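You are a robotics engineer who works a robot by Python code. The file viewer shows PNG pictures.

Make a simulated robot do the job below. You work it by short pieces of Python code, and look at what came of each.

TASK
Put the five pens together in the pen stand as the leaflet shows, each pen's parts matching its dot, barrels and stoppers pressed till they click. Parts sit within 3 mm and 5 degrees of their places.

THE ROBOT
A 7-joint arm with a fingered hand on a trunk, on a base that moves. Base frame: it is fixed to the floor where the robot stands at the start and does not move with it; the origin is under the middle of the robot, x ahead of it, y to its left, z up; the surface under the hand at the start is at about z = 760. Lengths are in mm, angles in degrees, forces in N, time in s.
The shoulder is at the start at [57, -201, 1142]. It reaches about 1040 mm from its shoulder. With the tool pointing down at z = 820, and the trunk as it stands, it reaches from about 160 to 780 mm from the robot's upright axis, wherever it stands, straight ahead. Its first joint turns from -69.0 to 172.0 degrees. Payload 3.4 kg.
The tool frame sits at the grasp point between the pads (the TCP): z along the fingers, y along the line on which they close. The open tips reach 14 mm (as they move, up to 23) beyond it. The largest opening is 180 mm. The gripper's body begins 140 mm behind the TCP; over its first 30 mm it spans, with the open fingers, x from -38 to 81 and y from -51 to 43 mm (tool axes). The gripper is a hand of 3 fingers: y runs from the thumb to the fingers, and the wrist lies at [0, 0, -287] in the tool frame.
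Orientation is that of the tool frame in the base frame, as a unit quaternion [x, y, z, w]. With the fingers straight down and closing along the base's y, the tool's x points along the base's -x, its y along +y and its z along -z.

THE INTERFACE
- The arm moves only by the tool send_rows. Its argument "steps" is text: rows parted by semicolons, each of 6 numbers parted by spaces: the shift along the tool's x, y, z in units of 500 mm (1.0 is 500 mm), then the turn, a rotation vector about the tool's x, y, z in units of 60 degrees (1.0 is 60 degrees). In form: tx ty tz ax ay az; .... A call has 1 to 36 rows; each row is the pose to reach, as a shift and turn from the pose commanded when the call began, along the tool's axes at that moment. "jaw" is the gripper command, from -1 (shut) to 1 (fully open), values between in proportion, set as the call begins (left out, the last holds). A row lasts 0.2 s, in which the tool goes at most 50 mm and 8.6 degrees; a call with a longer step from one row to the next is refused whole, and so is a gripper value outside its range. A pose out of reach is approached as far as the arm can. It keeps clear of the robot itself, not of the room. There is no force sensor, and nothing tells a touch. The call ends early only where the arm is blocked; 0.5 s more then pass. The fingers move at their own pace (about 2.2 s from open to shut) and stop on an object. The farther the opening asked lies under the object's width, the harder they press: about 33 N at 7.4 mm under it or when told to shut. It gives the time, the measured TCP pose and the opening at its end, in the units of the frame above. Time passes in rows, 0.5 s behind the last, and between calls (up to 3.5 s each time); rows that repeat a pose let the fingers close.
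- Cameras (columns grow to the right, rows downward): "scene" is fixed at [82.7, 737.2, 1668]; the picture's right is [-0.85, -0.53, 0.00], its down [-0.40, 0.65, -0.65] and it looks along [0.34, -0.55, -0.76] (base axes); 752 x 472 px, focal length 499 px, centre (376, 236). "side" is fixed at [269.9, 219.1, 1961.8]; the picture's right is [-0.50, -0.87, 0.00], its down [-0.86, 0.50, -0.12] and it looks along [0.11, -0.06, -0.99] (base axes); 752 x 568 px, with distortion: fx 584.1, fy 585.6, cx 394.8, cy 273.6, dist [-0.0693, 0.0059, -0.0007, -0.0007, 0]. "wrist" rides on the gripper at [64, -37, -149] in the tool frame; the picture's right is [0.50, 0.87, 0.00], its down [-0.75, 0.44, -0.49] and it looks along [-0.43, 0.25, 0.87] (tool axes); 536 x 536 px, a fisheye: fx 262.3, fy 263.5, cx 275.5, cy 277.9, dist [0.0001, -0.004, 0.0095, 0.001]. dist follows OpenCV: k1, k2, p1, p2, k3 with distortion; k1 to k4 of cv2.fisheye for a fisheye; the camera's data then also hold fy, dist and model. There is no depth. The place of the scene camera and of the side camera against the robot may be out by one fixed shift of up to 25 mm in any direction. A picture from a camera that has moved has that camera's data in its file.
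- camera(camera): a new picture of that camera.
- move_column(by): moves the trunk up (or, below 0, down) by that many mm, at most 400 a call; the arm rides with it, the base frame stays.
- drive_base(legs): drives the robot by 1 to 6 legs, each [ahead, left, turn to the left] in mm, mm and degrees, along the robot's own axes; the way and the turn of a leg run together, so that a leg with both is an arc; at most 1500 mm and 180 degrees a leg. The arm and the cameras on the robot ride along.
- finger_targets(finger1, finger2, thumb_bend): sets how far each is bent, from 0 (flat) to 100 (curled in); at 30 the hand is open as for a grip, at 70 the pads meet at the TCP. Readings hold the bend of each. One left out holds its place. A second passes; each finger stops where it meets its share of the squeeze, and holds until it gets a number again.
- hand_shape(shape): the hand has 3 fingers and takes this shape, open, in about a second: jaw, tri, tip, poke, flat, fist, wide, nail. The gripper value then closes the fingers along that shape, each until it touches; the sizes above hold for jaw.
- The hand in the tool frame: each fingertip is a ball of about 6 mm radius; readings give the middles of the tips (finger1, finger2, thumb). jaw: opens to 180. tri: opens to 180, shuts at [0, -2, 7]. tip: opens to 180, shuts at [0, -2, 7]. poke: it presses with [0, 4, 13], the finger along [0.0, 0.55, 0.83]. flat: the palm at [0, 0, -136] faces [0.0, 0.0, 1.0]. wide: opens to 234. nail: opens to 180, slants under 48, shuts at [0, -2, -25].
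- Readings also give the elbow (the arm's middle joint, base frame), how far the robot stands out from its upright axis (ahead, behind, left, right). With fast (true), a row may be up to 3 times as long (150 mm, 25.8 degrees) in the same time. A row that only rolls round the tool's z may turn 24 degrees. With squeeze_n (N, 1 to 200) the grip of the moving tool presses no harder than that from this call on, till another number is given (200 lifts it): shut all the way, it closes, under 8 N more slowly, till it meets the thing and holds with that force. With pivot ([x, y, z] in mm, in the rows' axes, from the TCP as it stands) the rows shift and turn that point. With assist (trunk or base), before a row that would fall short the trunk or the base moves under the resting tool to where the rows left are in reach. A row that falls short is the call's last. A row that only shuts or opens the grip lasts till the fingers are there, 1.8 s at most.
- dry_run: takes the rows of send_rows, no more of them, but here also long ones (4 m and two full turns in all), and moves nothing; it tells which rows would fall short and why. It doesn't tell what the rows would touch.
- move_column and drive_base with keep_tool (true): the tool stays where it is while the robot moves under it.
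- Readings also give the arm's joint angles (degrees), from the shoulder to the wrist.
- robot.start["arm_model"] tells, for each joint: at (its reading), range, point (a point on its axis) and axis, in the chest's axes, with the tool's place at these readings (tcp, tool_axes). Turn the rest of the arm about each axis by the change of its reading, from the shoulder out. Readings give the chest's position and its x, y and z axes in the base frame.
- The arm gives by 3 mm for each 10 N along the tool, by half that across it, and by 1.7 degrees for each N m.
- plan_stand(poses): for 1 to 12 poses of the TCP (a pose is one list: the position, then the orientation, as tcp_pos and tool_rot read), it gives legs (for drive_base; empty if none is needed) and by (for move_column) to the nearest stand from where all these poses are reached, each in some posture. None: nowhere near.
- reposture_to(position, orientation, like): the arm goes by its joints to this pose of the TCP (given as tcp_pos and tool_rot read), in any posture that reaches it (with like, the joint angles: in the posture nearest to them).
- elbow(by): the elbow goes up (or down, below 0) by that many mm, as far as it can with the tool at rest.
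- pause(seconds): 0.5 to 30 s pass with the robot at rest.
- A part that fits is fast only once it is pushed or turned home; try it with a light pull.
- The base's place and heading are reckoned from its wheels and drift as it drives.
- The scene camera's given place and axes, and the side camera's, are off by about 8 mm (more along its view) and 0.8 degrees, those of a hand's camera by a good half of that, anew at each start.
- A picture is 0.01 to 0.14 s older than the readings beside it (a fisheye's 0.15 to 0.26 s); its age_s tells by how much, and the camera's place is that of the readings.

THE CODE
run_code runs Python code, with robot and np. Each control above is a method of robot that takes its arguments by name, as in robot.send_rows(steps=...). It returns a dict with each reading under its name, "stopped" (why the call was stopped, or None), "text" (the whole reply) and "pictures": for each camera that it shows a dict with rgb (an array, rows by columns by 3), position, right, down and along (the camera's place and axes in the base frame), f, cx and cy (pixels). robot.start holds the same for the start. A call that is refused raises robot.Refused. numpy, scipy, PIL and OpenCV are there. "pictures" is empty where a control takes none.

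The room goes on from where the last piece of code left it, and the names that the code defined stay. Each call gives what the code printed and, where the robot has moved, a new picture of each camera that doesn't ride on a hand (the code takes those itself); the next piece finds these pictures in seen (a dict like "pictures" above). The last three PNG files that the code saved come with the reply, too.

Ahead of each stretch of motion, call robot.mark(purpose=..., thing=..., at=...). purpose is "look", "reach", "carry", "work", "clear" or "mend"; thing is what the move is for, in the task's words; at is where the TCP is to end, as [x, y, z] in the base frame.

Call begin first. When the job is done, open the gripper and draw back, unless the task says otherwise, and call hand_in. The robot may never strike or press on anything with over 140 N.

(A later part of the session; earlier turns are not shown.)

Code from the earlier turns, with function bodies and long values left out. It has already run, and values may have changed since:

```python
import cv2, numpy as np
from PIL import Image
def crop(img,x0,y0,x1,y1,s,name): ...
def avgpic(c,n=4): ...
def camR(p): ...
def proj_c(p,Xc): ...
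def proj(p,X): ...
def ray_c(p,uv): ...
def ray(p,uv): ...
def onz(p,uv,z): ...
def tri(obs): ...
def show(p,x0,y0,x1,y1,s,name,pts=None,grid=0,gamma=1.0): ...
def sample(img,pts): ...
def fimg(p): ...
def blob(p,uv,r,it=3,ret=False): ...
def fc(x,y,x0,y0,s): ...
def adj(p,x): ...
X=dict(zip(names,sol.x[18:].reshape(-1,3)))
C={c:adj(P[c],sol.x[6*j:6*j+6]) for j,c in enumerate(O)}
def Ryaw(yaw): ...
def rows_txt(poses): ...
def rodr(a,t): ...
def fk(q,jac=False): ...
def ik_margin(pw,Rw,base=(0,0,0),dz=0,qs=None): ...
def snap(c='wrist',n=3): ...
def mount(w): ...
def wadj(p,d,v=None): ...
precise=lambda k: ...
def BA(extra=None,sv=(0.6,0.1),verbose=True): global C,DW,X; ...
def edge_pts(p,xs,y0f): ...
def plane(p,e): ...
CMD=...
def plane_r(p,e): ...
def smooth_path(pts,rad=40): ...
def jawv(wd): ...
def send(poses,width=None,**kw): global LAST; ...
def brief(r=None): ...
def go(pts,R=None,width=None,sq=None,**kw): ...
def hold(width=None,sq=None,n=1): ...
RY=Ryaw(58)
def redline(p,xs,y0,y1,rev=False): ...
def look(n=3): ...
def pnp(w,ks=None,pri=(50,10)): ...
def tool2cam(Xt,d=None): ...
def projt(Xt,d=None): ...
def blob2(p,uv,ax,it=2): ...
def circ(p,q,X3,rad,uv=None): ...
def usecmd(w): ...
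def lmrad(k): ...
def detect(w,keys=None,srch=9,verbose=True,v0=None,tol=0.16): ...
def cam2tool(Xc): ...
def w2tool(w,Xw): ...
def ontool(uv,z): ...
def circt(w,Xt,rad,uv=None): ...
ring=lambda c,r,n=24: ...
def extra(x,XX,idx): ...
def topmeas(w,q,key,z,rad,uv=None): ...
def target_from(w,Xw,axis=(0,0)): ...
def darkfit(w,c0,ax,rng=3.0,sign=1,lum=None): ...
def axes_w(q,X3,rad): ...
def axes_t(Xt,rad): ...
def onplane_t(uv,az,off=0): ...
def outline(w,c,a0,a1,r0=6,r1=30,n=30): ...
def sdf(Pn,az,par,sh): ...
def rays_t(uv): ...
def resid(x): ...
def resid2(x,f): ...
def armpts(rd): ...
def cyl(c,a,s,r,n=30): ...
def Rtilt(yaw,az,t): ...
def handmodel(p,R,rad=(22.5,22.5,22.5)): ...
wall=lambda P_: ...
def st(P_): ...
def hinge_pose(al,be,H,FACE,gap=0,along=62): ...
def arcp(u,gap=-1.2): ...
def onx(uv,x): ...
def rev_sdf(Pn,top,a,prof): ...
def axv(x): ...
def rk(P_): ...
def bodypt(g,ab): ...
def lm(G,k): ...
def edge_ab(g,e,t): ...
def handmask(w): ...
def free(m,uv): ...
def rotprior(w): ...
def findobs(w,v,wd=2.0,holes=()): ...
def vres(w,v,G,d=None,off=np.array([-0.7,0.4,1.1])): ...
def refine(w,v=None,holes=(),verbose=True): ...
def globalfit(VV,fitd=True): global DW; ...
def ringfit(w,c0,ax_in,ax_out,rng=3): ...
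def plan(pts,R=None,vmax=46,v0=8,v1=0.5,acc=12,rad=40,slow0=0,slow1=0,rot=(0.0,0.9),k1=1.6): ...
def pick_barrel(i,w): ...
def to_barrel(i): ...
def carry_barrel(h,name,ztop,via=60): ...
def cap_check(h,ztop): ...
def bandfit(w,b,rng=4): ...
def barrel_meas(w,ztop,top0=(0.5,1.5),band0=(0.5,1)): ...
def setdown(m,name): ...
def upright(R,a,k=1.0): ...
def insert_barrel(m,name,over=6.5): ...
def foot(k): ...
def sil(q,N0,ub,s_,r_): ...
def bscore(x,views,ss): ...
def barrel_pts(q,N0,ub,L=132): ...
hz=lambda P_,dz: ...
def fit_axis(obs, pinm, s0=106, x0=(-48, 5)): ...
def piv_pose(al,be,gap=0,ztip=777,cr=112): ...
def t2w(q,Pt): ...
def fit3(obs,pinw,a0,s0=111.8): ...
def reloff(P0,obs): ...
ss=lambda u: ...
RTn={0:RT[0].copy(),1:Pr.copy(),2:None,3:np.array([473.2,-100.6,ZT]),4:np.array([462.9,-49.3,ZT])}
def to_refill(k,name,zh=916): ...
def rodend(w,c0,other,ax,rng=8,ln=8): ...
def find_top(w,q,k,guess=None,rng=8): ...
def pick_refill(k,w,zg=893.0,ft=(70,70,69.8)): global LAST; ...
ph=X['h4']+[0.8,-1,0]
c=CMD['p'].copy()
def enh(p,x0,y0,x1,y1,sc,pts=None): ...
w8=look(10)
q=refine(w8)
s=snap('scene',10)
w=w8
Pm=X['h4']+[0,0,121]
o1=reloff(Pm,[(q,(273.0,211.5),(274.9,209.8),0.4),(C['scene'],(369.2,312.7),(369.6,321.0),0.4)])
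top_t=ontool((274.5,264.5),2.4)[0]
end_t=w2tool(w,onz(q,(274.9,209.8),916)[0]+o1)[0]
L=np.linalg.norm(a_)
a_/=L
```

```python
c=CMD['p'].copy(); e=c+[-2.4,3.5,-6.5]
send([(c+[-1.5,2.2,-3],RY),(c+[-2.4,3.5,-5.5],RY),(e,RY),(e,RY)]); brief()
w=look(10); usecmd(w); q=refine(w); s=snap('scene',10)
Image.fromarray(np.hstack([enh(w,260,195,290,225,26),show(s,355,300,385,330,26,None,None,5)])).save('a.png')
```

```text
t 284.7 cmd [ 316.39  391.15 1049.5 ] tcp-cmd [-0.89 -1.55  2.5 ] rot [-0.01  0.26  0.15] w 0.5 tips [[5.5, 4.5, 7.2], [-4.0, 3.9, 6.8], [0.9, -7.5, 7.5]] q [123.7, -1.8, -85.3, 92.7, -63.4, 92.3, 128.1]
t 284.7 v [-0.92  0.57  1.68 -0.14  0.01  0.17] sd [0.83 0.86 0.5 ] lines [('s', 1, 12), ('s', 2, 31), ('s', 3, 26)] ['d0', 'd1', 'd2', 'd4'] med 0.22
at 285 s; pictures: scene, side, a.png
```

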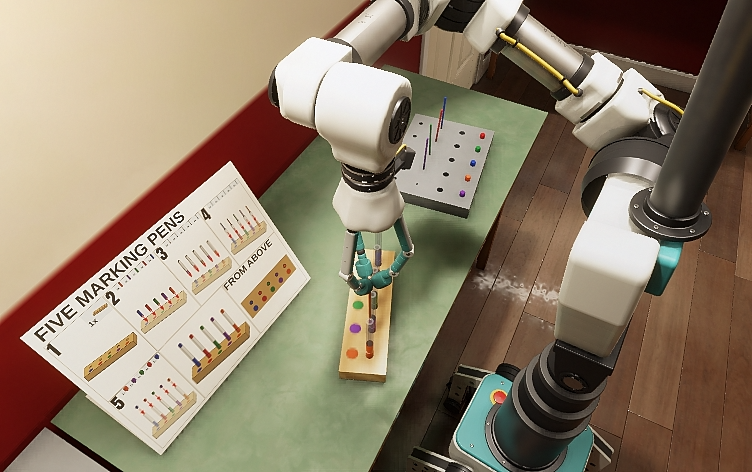

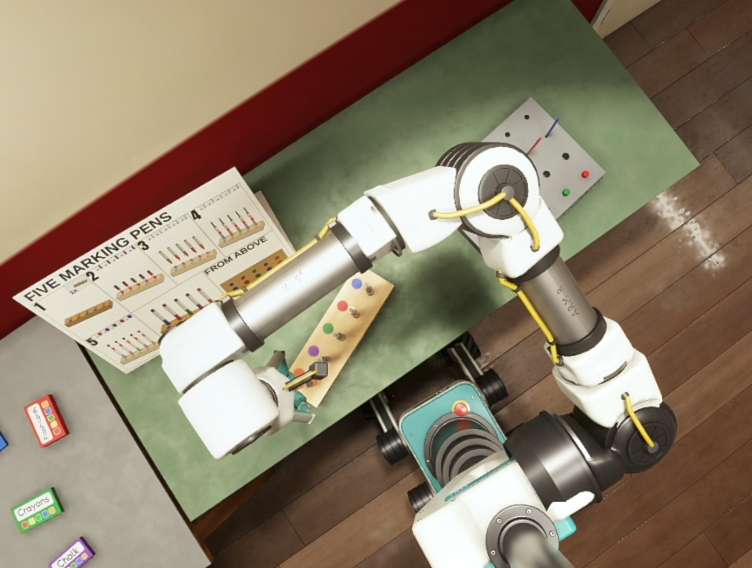

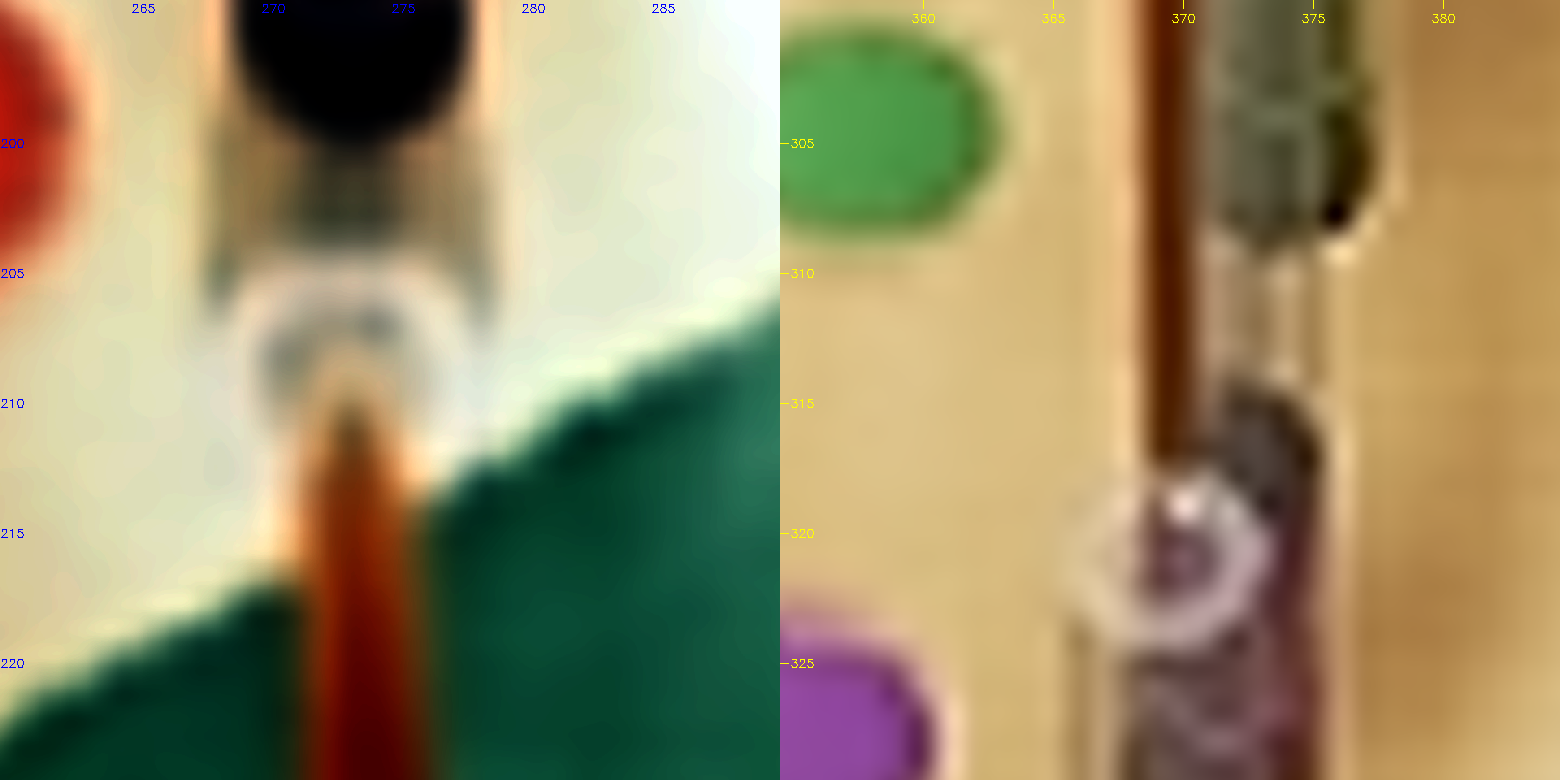

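```python
c=CMD['p'].copy(); e=c+[0,0.5,-16]
go([c+[0,0.5,-4],e],rad=2,vmax=4,acc=2,v0=3)
w=look(8); usecmd(w); q=refine(w); s=snap('scene',8)
Image.fromarray(np.hstack([enh(w,260,195,290,225,26),show(w,262,195,288,273,10,None,None,10),show(s,355,305,385,335,26,None,None,5)])).save('a.png')
```

```text
t 286.3 cmd [ 316.39  391.65 1033.5 ] tcp-cmd [-4.39  0.45  2.2 ] rot [0.04 0.16 0.15] w 0.5 tips [[5.5, 4.5, 7.2], [-4.0, 3.9, 6.8], [0.9, -7.5, 7.5]] q [122.6, -2.0, -86.3, 94.0, -64.6, 90.8, 128.9]
t 286.3 v [-0.53  0.72 -0.16 -0.01  0.16  0.16] sd [0.81 0.84 0.5 ] lines [('s', 1, 12), ('s', 2, 36), ('s', 3, 33)] ['d1', 'd2', 'd4'] med 0.23
at 286 s; pictures: scene, side, a.png
```

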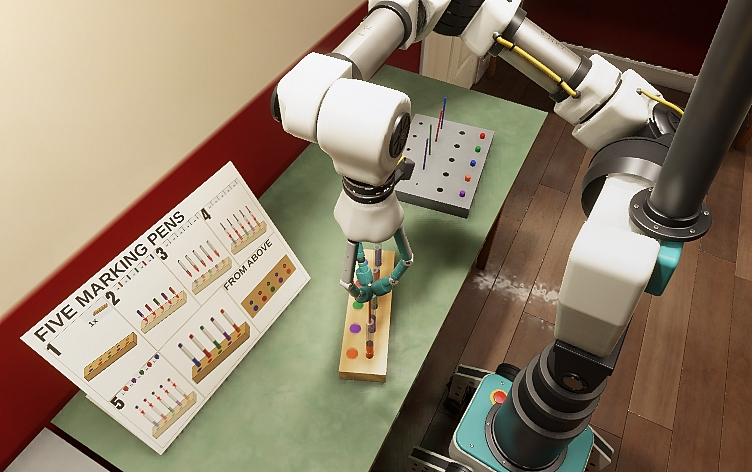

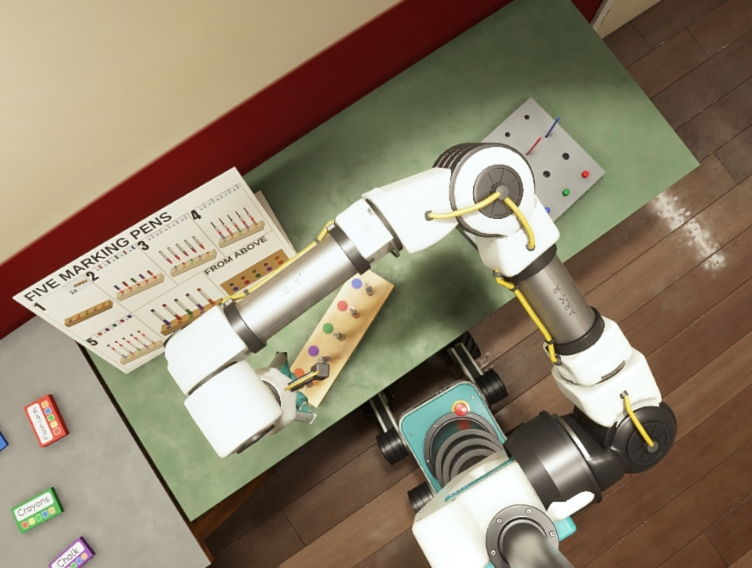

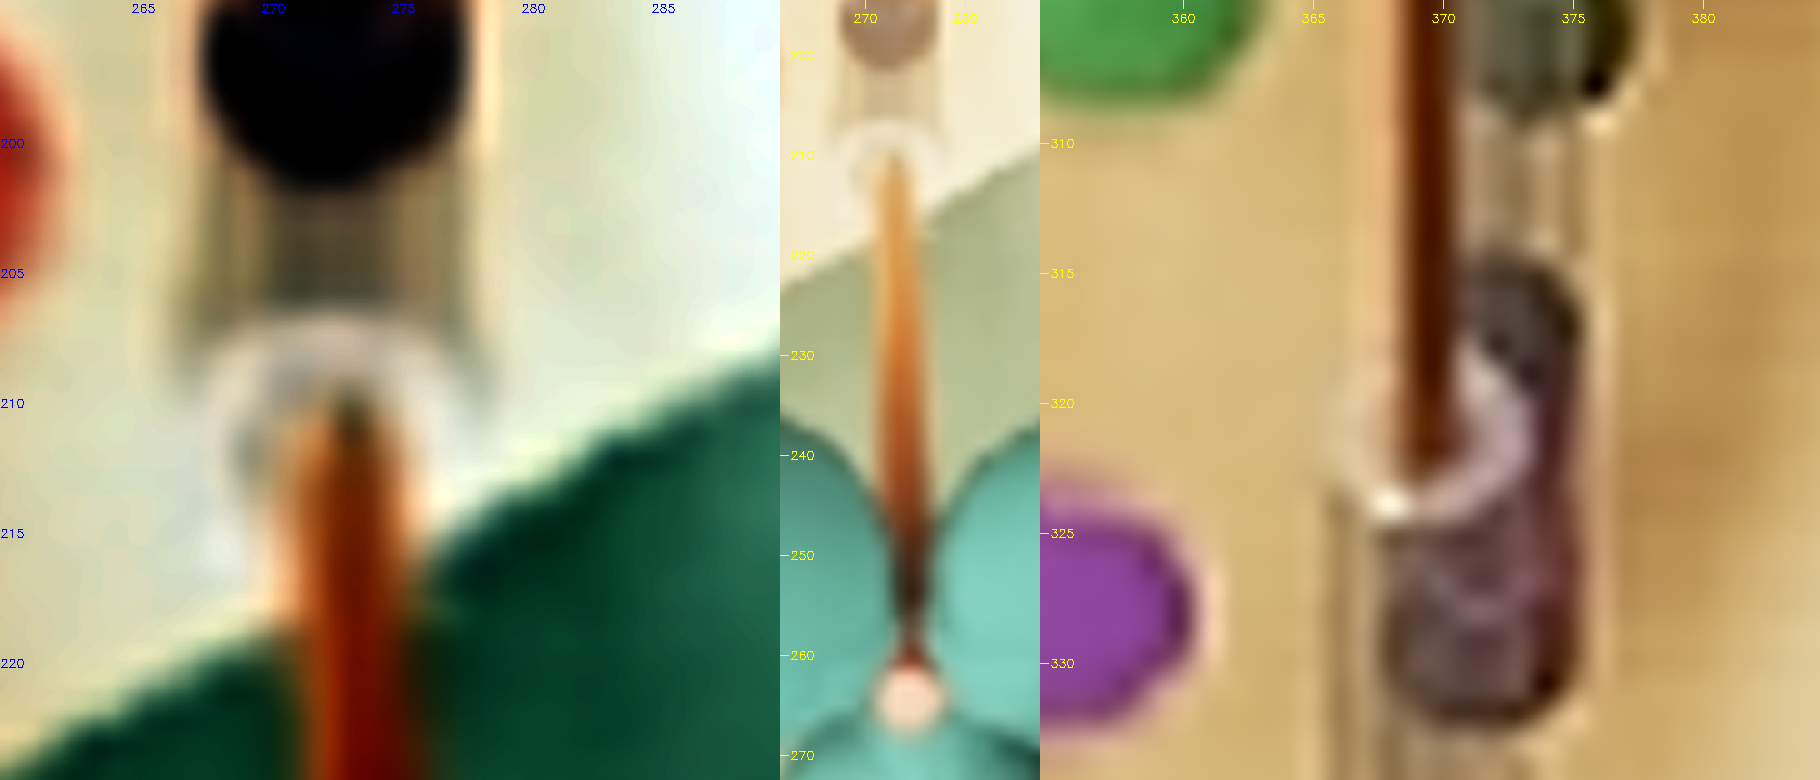

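```python
c=CMD['p'].copy(); e=np.r_[c[:2]+[1.9,-3.2],933]
go([c+(e-c)*0.2,e],rad=2,vmax=14,acc=3,v0=3)
w=look(4); usecmd(w); q=refine(w); s=snap('scene',4)
a_=np.hstack([show(w,250,200,300,290,9,None,None,10),show(s,350,285,390,375,9,None,None,10)])
Image.fromarray(a_).save('a.png')
```

```text
t 289.1 cmd [318.29 388.45 933.  ] tcp-cmd [-3.39 -0.75  2.9 ] rot [0.14 0.21 0.15] w 0.5 tips [[5.5, 4.5, 7.2], [-4.0, 3.9, 6.8], [0.9, -7.5, 7.5]] q [115.7, -2.3, -93.7, 99.4, -72.4, 82.8, 131.9]
t 289.1 v [-0.48  0.88  0.22 -0.05  0.13  0.16] sd [0.64 0.59 0.37] lines [('s', 0, 13), ('s', 2, 36), ('s', 3, 31)] ['d0', 'd1', 'd2', 'd3'] med 0.21
at 289 s; pictures: scene, side, a.png
```

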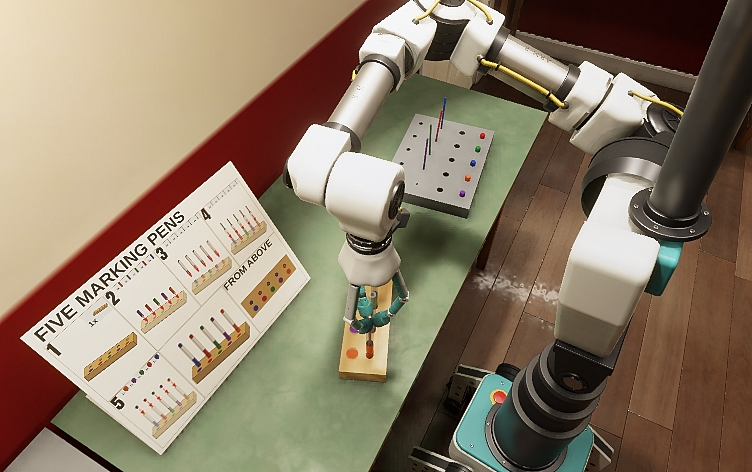

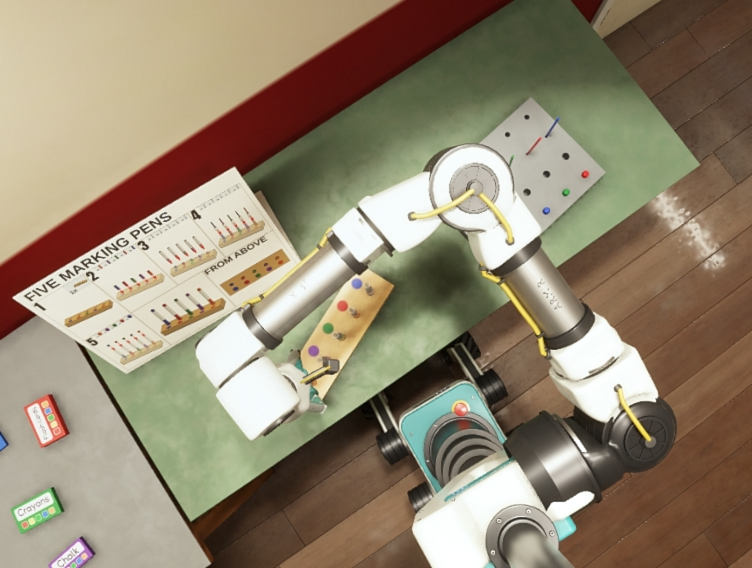

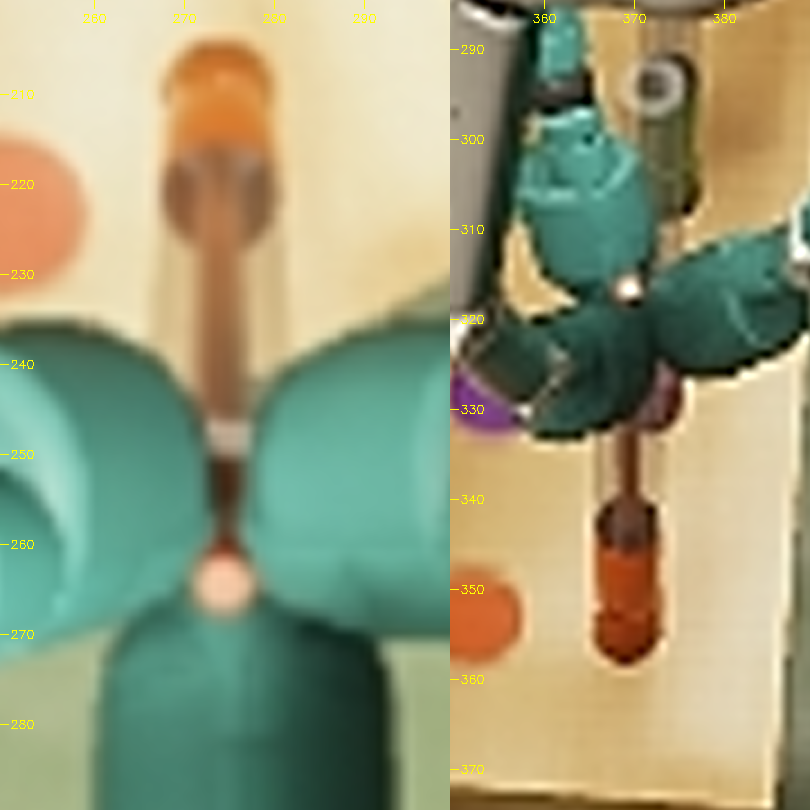

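```python
c=CMD['p'].copy()
robot.mark(purpose='clear',thing='orange refill',at=[c[0],c[1],958])
send([(c,RY),(c,RY),(c+[0,0,2],RY)],width=28); brief()
w=look(6); usecmd(w); q=refine(w); s=snap('scene',4)
Image.fromarray(np.hstack([show(w,250,200,300,290,10,None,None,10),show(s,350,285,390,375,10,None,None,10)])).save('a.png')
```

```text
t 290.3 cmd [318.29 388.45 935.  ] tcp-cmd [-2.79 -0.95  2.2 ] rot [-0.01  0.26  0.15] w 26.0 tips [[16.7, 9.7, 6.4], [-18.3, 9.9, 6.7], [-0.3, -19.7, 8.0]] q [115.8, -2.2, -93.6, 99.3, -72.3, 83.0, 131.7]
t 290.3 v [-0.43  0.66 -0.44 -0.09  0.11  0.15] sd [0.65 0.59 0.38] lines [('s', 0, 14), ('s', 2, 36), ('s', 3, 29)] ['d0', 'd1', 'd2', 'd3'] med 0.22
at 290 s; pictures: scene, side, a.png
```

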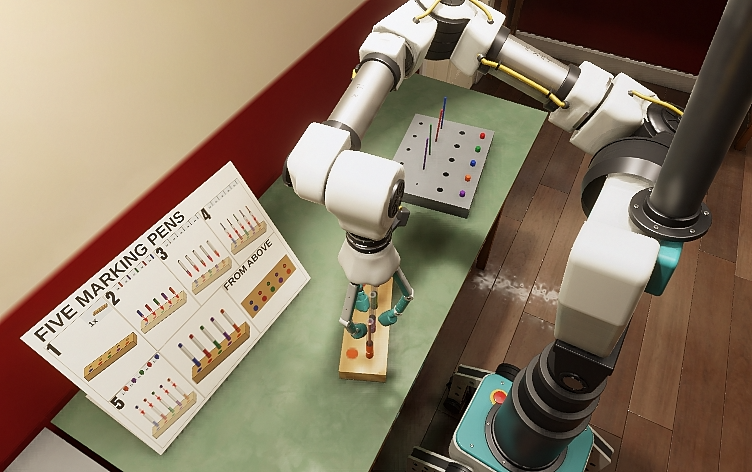

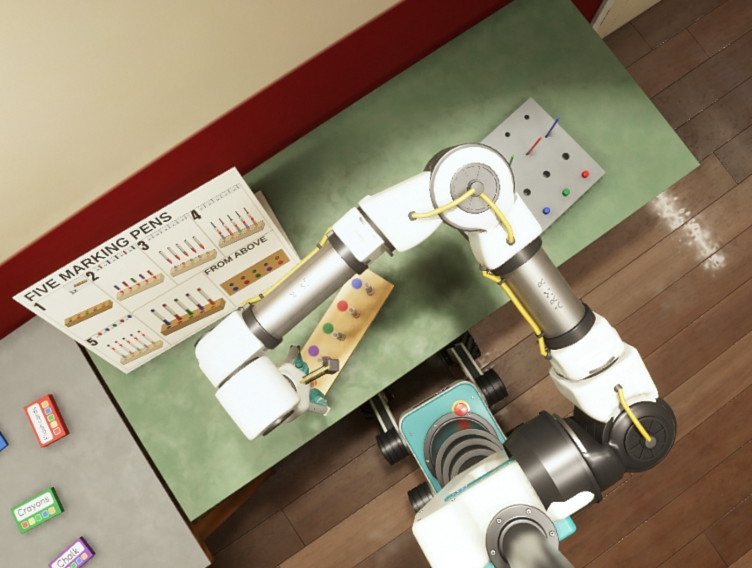

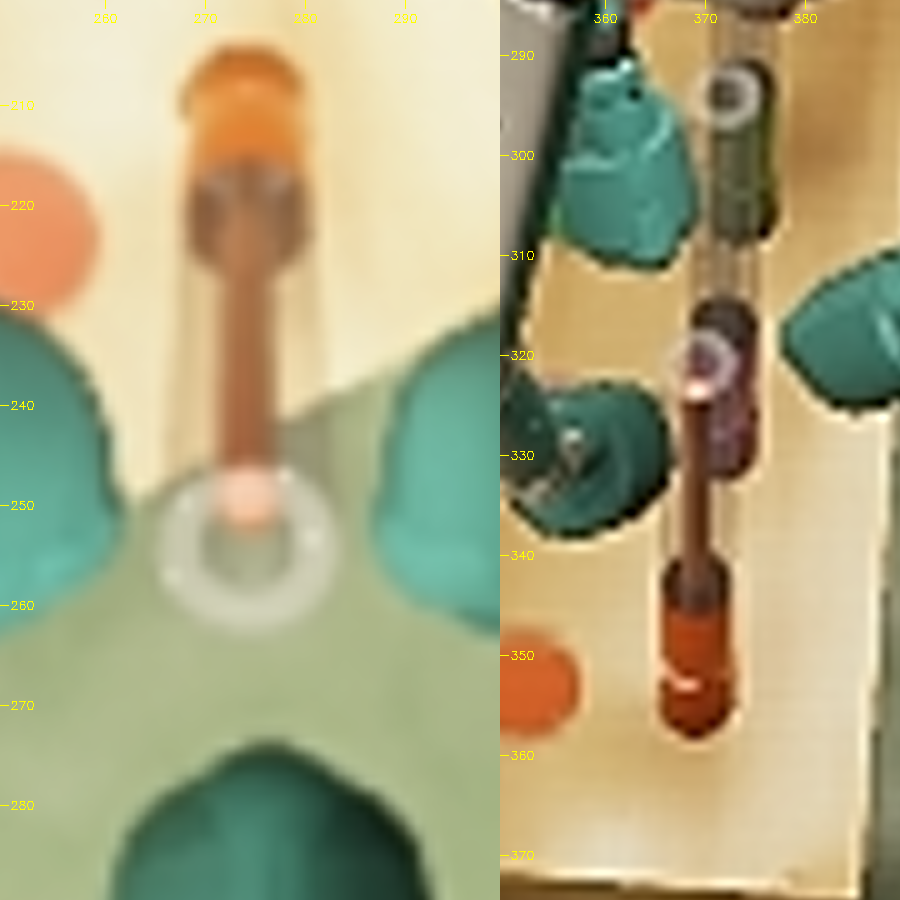

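```python
w,q=to_refill(3,'purple refill')
RTn[3],c_=find_top(w,q,3,RTn[3],5)
RTn[2],c_=find_top(w,q,2,RTn[2],5)
w,tr=pick_refill(3,w,zg=890.5)
```

```text
t 294.2 cmd [ 472.2  -102.33  916.  ] tcp-cmd [-2.1   0.73  1.8 ] rot [-0.01  0.26  0.15] w 27.0 tips [[17.9, 10.0, 6.8], [-18.3, 9.9, 6.7], [0.3, -19.6, 6.9]] q [109.6, 68.0, -95.2, 106.9, -83.9, 94.9, 70.9]
t 294.2 v [-1.2   0.73  1.91 -0.01  0.14  0.23] sd [0.46 0.39 0.12] lines [('r', 0, 35), ('r', 1, 15), ('r', 2, 33), ('r', 3, 28)] ['rh0', 'rh1', 'rh2', 'rh3'] med 0.21
refill 3 [272.82 249.85] 11.6 [ 471.69 -101.71  891.6 ] lean [-2.66  0.95 98.52] tool [-0.68 -1.28 26.28]
refill 2 [243.45 184.76] 8.6 [ 489.9  -151.07  891.6 ] lean [ 3.44  6.36 98.52] tool [ 31.7  -42.76  26.25]
t 295.4 cmd [ 474.77 -102.84  890.5 ] tcp-cmd [-1.37 -0.76  1.8 ] rot [-0.01  0.26  0.15] w 27.0 tips [[17.9, 10.0, 6.8], [-18.3, 9.9, 6.7], [0.3, -19.6, 6.9]] q [108.9, 68.0, -98.0, 106.8, -85.2, 91.7, 70.5]
t 295.4 v [-0.96  0.65  3.07 -0.02  0.1   0.23] sd [0.41 0.33 0.1 ] lines [('r', 0, 29), ('r', 1, 16), ('r', 2, 32), ('r', 3, 29)] ['rh0', 'rh1', 'rh2', 'rh3'] med 0.22
refill 3 [277.15 265.3 ] 10.7 [ 471.63 -101.73  891.6 ] lean [-2.72  0.93 98.52] tool [0.42 1.6  1.94]
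t 296.9 cmd [ 474.77 -102.84  890.5 ] tcp-cmd [-1.37 -0.96  1.7 ] rot [-0.01  0.26  0.15] w 0.1 tips [[7.3, 4.0, 8.1], [-6.4, 3.7, 7.9], [-0.7, -8.6, 6.3]] q [108.9, 68.0, -98.0, 106.9, -85.2, 91.7, 70.5]
[69.0, 69.0, 69.0]
t 296.9 v [-0.8   0.65  1.14 -0.04  0.08  0.22] sd [0.43 0.35 0.11] lines [('r', 0, 28), ('r', 1, 12), ('r', 2, 33), ('r', 3, 28)] ['rh0', 'rh1', 'rh2', 'rh3'] med 0.21
top z -0.010997952210573203
at 297 s; pictures: scene, side, a.png
```

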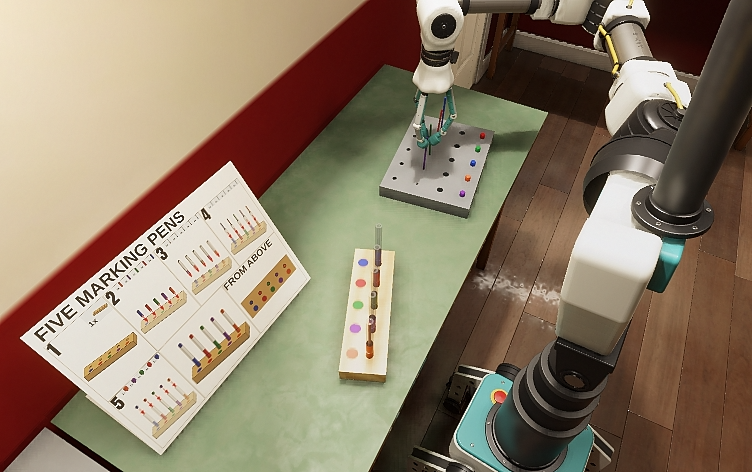

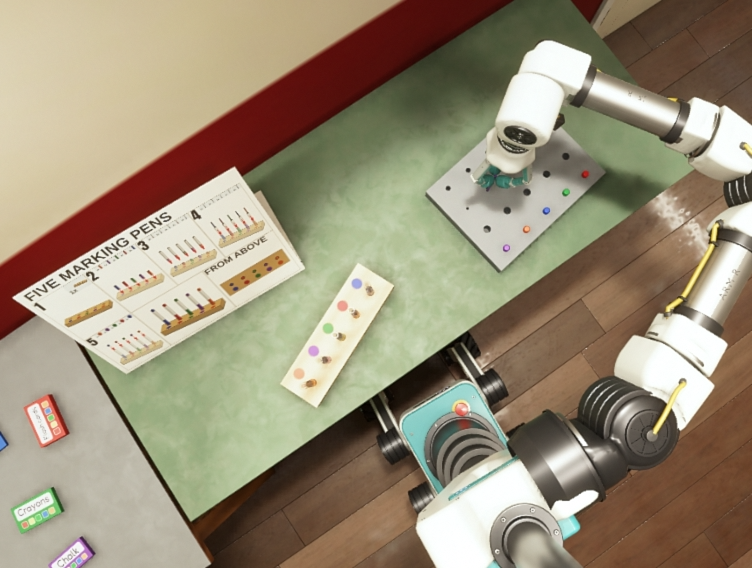

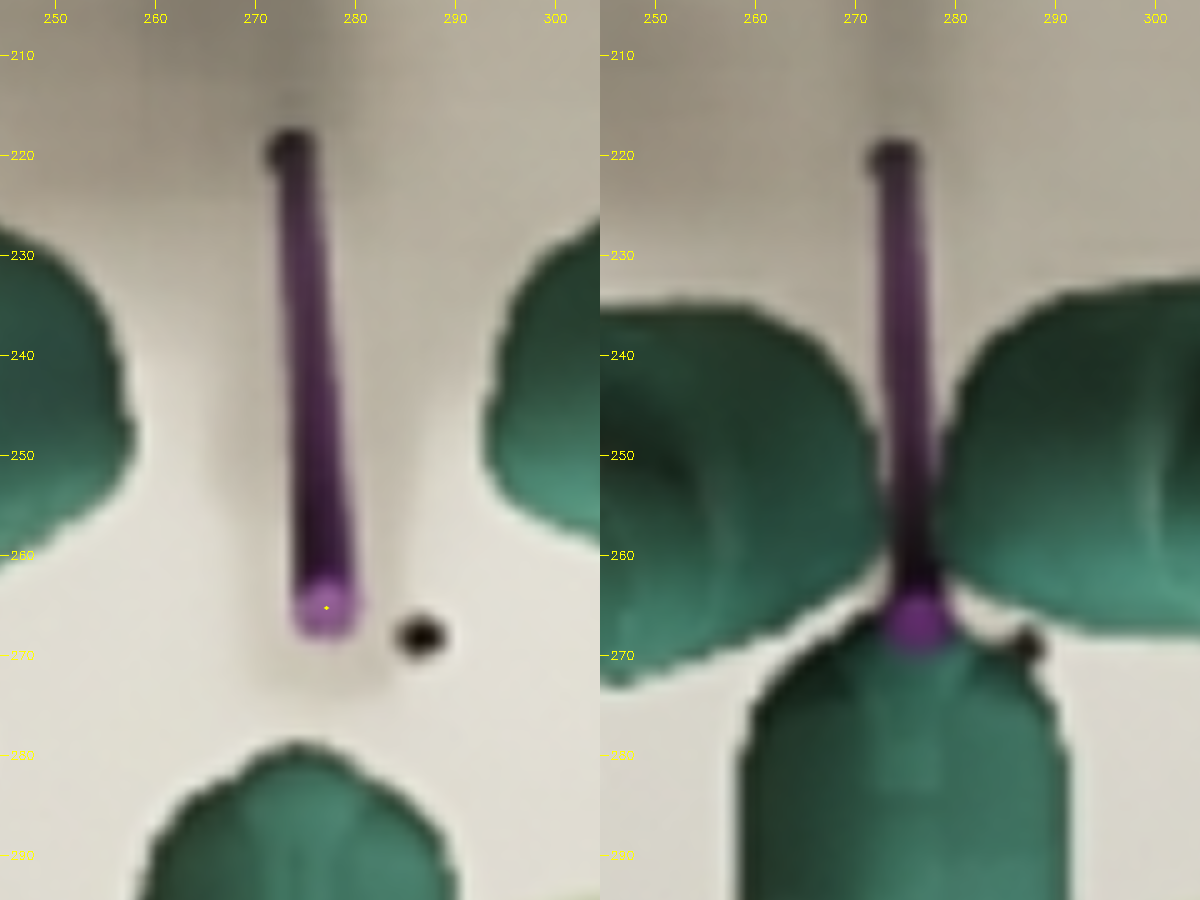

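```python
def refill_meas(h,ztop,guess=None):
    w=look(8); usecmd(w); q=refine(w); s=snap('scene',8)
    tt=np.array([0,0,ztop]); e0=np.array([1,-2,ztop+119.5]) if guess is None else guess
    ce,sc=rodend(w,projt(e0)[0],projt(tt)[0],axes_t(e0,2.3),7,ln=12); end=ontool(ce,e0[2])[0]
    ct,sc2=rodend(w,projt(tt)[0],ce,axes_t(tt,2.35),2,ln=2); top=ontool(ct,ztop)[0]
    mt=w2tool(w,X[f'h{h}']+[0,0,121])[0]; o=ringfit(w,projt(mt)[0],axes_t(mt,3.3),axes_t(mt,6.2),2); mouth=ontool(o[0],mt[2])[0]
    print('top',top,'end',end,ce,round(sc,1),'nominal mouth',mt,'mouth',mouth,o[0],round(o[1],1))
    u=proj(C['scene'],X[f'h{h}']+[0,0,121])[0]; x0,y0=int(ce[0])-15,int(ce[1])-16
    Image.fromarray(np.hstack([enh(w,x0,y0,x0+30,y0+30,26,[ce,o[0]]),show(w,262,195,288,273,10,None,[ce,ct],10),show(s,u[0]-13,u[1]-20,u[0]+13,u[1]+10,26,None,None,5)[:780]])).save('a.png')
    return dict(w=w,q=q,top=top,end=end,mt=mt,mouth=mouth,s=s,h=h)
def carry_refill(h,name,ztop):
    c=CMD['p'].copy(); ph=X[f'h{h}']+[0.0,0.3,0]; zh=916+12+119.5+ztop-0.8
    robot.mark(purpose='carry',thing=name,at=[ph[0],ph[1],933])
    v=c+(ph-c)*0.3
    P=[(c,RY)]+plan([[c[0],c[1],985],[v[0],v[1],zh+12],[ph[0],ph[1],zh+14],[ph[0],ph[1],zh]],rad=35,vmax=38,acc=6,v0=4)
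    send(P); brief(); return refill_meas(h,ztop)
m=carry_refill(3,'purple refill',tr[2])
```

```text
t 301.8 cmd [ 342.01  342.98 1046.69] tcp-cmd [-2.81  0.32  1.71] rot [-0.01  0.26  0.15] w 0.1 tips [[5.6, 3.2, 7.8], [-6.9, 3.2, 6.9], [-0.6, -8.9, 8.7]] q [125.5, 6.0, -89.4, 97.5, -61.7, 89.9, 123.6]
t 301.8 v [-0.86  0.88  0.54 -0.07  0.11  0.15] sd [0.85 0.87 0.7 ] lines [('s', 0, 11), ('s', 2, 36), ('s', 3, 28)] ['d0', 'd1', 'd3'] med 0.2
top [-0.77 -1.96 -0.01] end [ -0.65   3.1  119.49] [277.03 217.03] 9.3 nominal mouth [ -0.13  -1.81 131.18] mouth [  0.69  -2.54 131.18] [273.15 210.66] 6.5
at 302 s; pictures: scene, side, a.png
```

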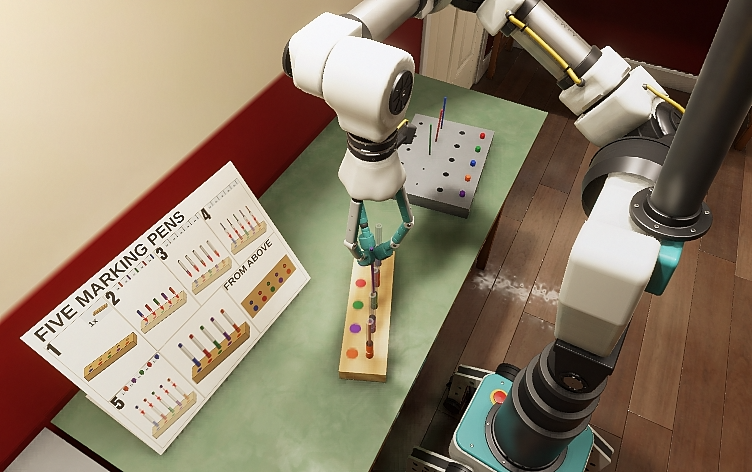

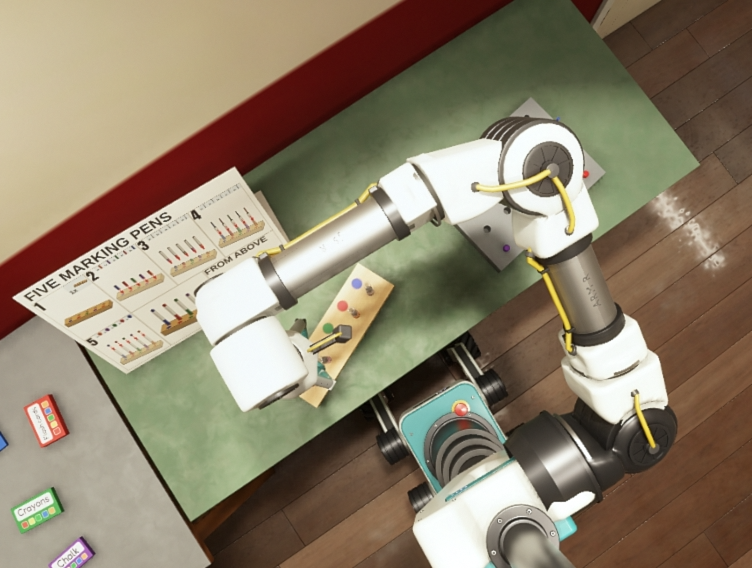

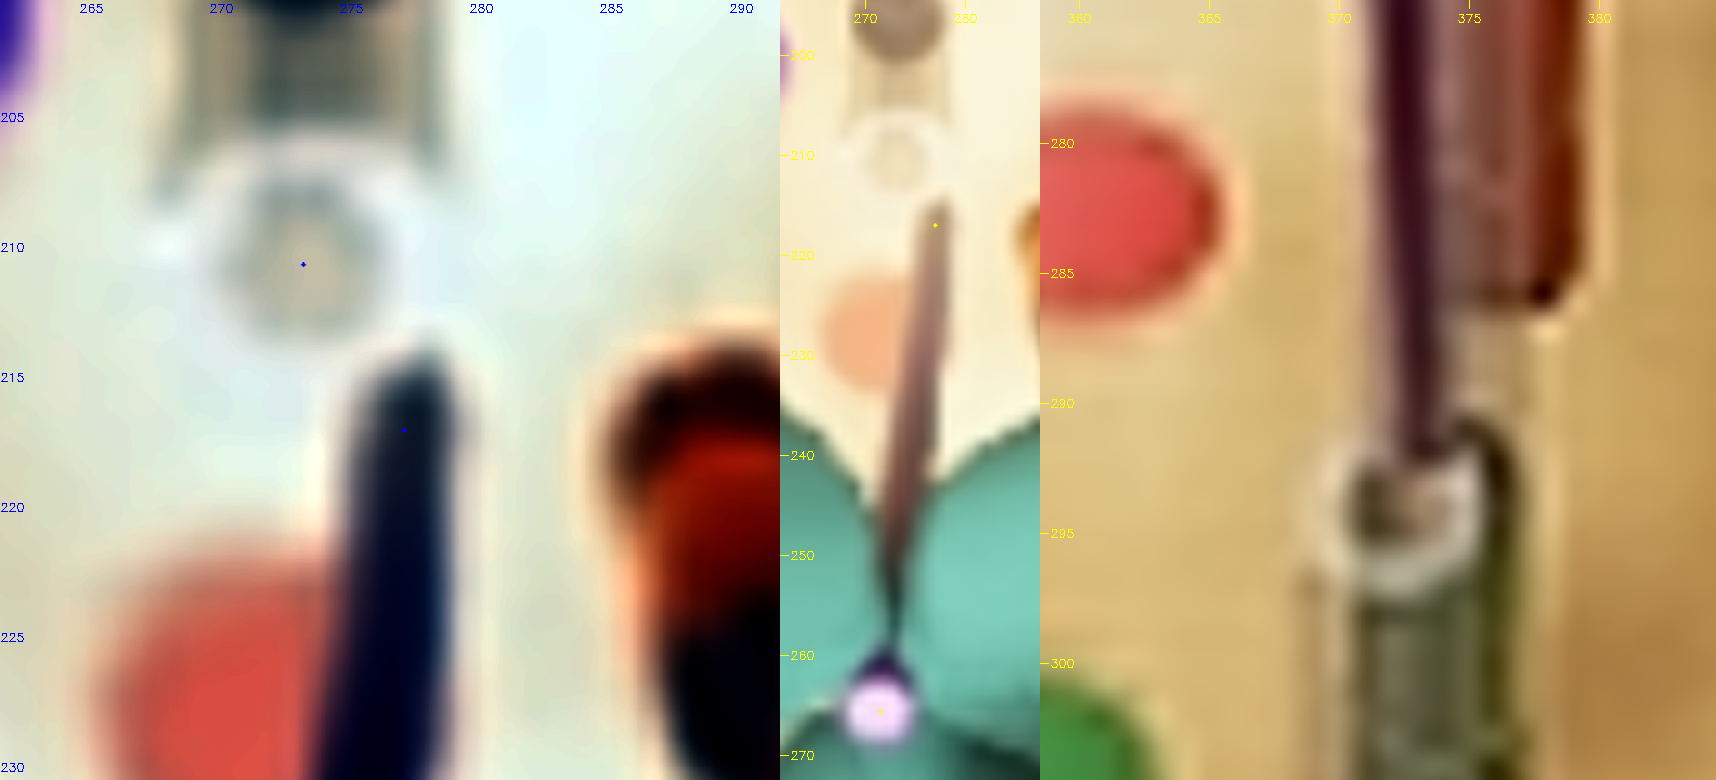

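```python
q=m['q']; Pm=onz(q,(273.15,210.66),916)[0]
o1=reloff(Pm,[(q,(277.1,216.6),(273.15,210.66),0.4),(C['scene'],(373.2,291.6),(372.2,294.0),0.4)])
print(RY.apply(m['end']-m['mouth']))
def over_mouth(m,dz=-6,adj=(0,0)):
    c=CMD['p'].copy(); R=CMD['R']; a_=(m['end']-m['top'])/119.5
    d=R.apply(m['mouth']-(m['end']+a_*3))*[1,1,0]+[adj[0],adj[1],0]; e=c+d+[0,0,dz]; print('shift',d)
    send([(c+d*0.55+[0,0,dz*0.3],R),(c+d+[0,0,dz*0.75],R),(e,R),(e,R)]); brief()
    return refill_meas(m['h'],m['top'][2],m['end'])
m=over_mouth(m,-4)
```

```text
off [-4.01  2.84 14.67] sd [0.37 0.39 1.01] [-0.3  0.2  0.6  0.1]
[-4.07  4.13 11.69]
shift [ 4.18 -4.19  0.  ]
t 302.8 cmd [ 346.19  338.79 1042.69] tcp-cmd [-2.89 -0.79  3.91] rot [-0.01  0.26  0.15] w 0.1 tips [[5.6, 3.2, 7.8], [-6.9, 3.2, 6.9], [-0.6, -8.9, 8.7]] q [125.1, 6.7, -89.7, 97.9, -62.1, 89.8, 123.1]
t 302.8 v [-0.92  1.28  0.97  0.04  0.18  0.11] sd [0.84 0.91 0.52] lines [('s', 0, 14), ('s', 2, 36), ('s', 3, 29)] ['d1', 'd2', 'd3'] med 0.24
top [-0.83 -1.91 -0.01] end [ -0.56   3.06 119.49] [277.04 216.94] 8.5 nominal mouth [ -0.86   3.16 127.76] mouth [ -0.19   2.61 127.76] [276.8  214.36] 4.8
at 303 s; pictures: scene, side, a.png
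```

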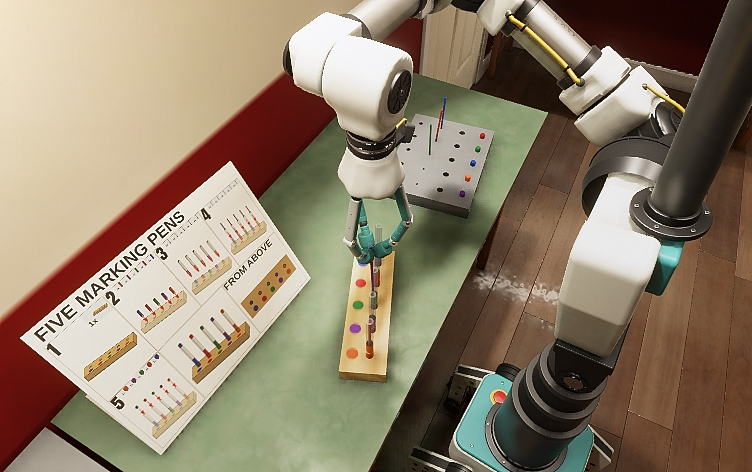

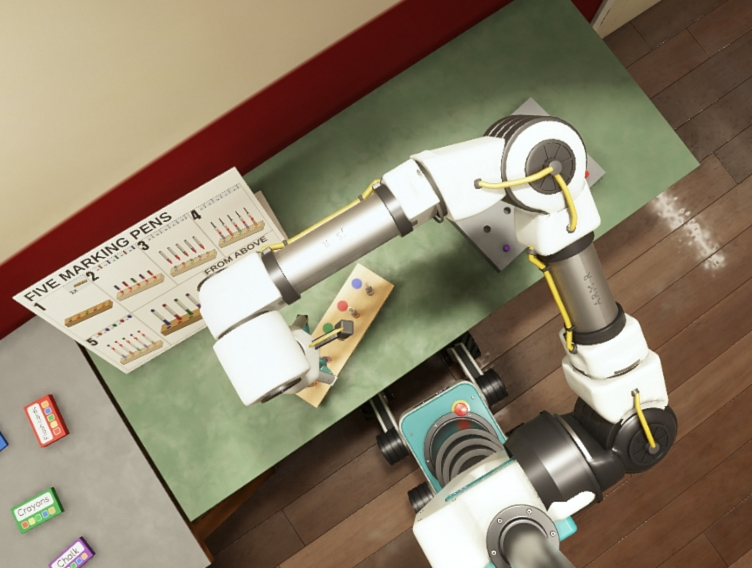

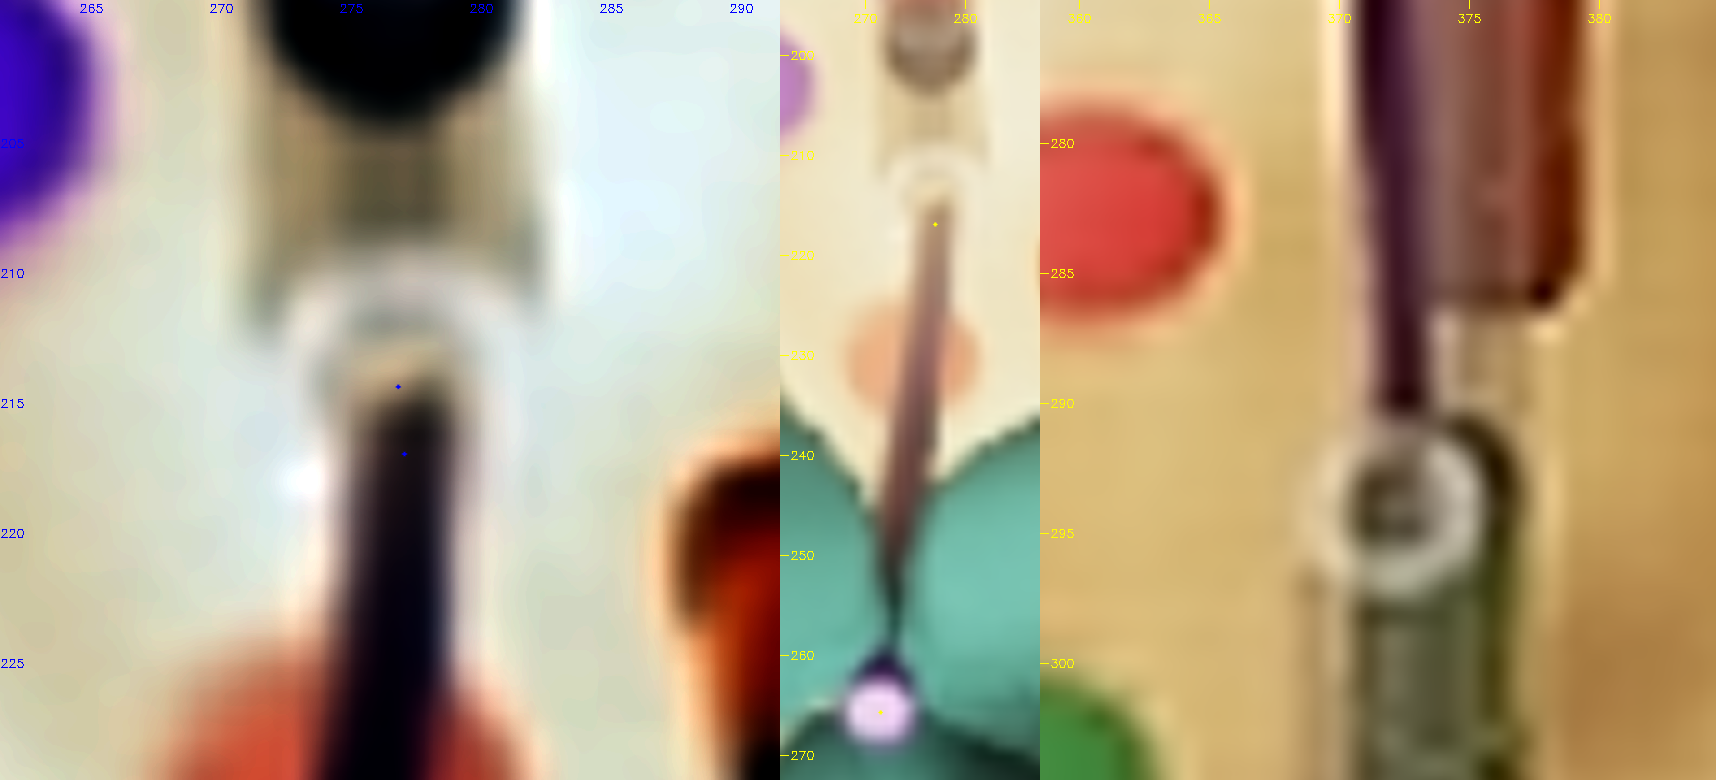

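```python
def enter(m,adj=(0,0),dz=-19):
    c=CMD['p'].copy(); d=np.array([adj[0],adj[1],0.])
    go([c+d+[0,0,-4],c+d+[0,0,dz]],rad=2,vmax=5,acc=2,v0=3)
    return refill_meas(m['h'],m['top'][2],m['end'])
o1=reloff(Pm,[(m['q'],(277.1,216.6),(276.8,214.36),0.4),(C['scene'],(372.5,290.0),(372.2,294.0),0.4)])
m2=enter(m,(0.4,0.4))
```

```text
off [-0.16 -0.8  11.69] sd [0.37 0.39 1.01] [-0.2  0.1  0.3  0.1]
t 304.3 cmd [ 346.59  339.19 1023.69] tcp-cmd [-1.89 -0.39  2.11] rot [-0.01  0.26  0.15] w 0.1 tips [[5.6, 3.2, 7.8], [-4.9, 3.1, 7.1], [-0.6, -8.9, 8.7]] q [123.7, 6.6, -90.9, 99.2, -63.6, 88.1, 123.9]
t 304.3 v [-1.23  1.06 -1.27 -0.03  0.11  0.11] sd [0.92 0.9  0.78] lines [('s', 0, 14), ('s', 2, 35), ('s', 3, 28)] ['d0', 'd1'] med 0.21
top [-0.77 -1.93 -0.01] end [ -2.6    4.17 119.49] [276.99 219.01] 8.2 nominal mouth [ -0.75   3.66 106.42] mouth [  0.06   2.84 106.42] [277.25 219.93] 6.5
at 304 s; pictures: scene, side, a.png
```

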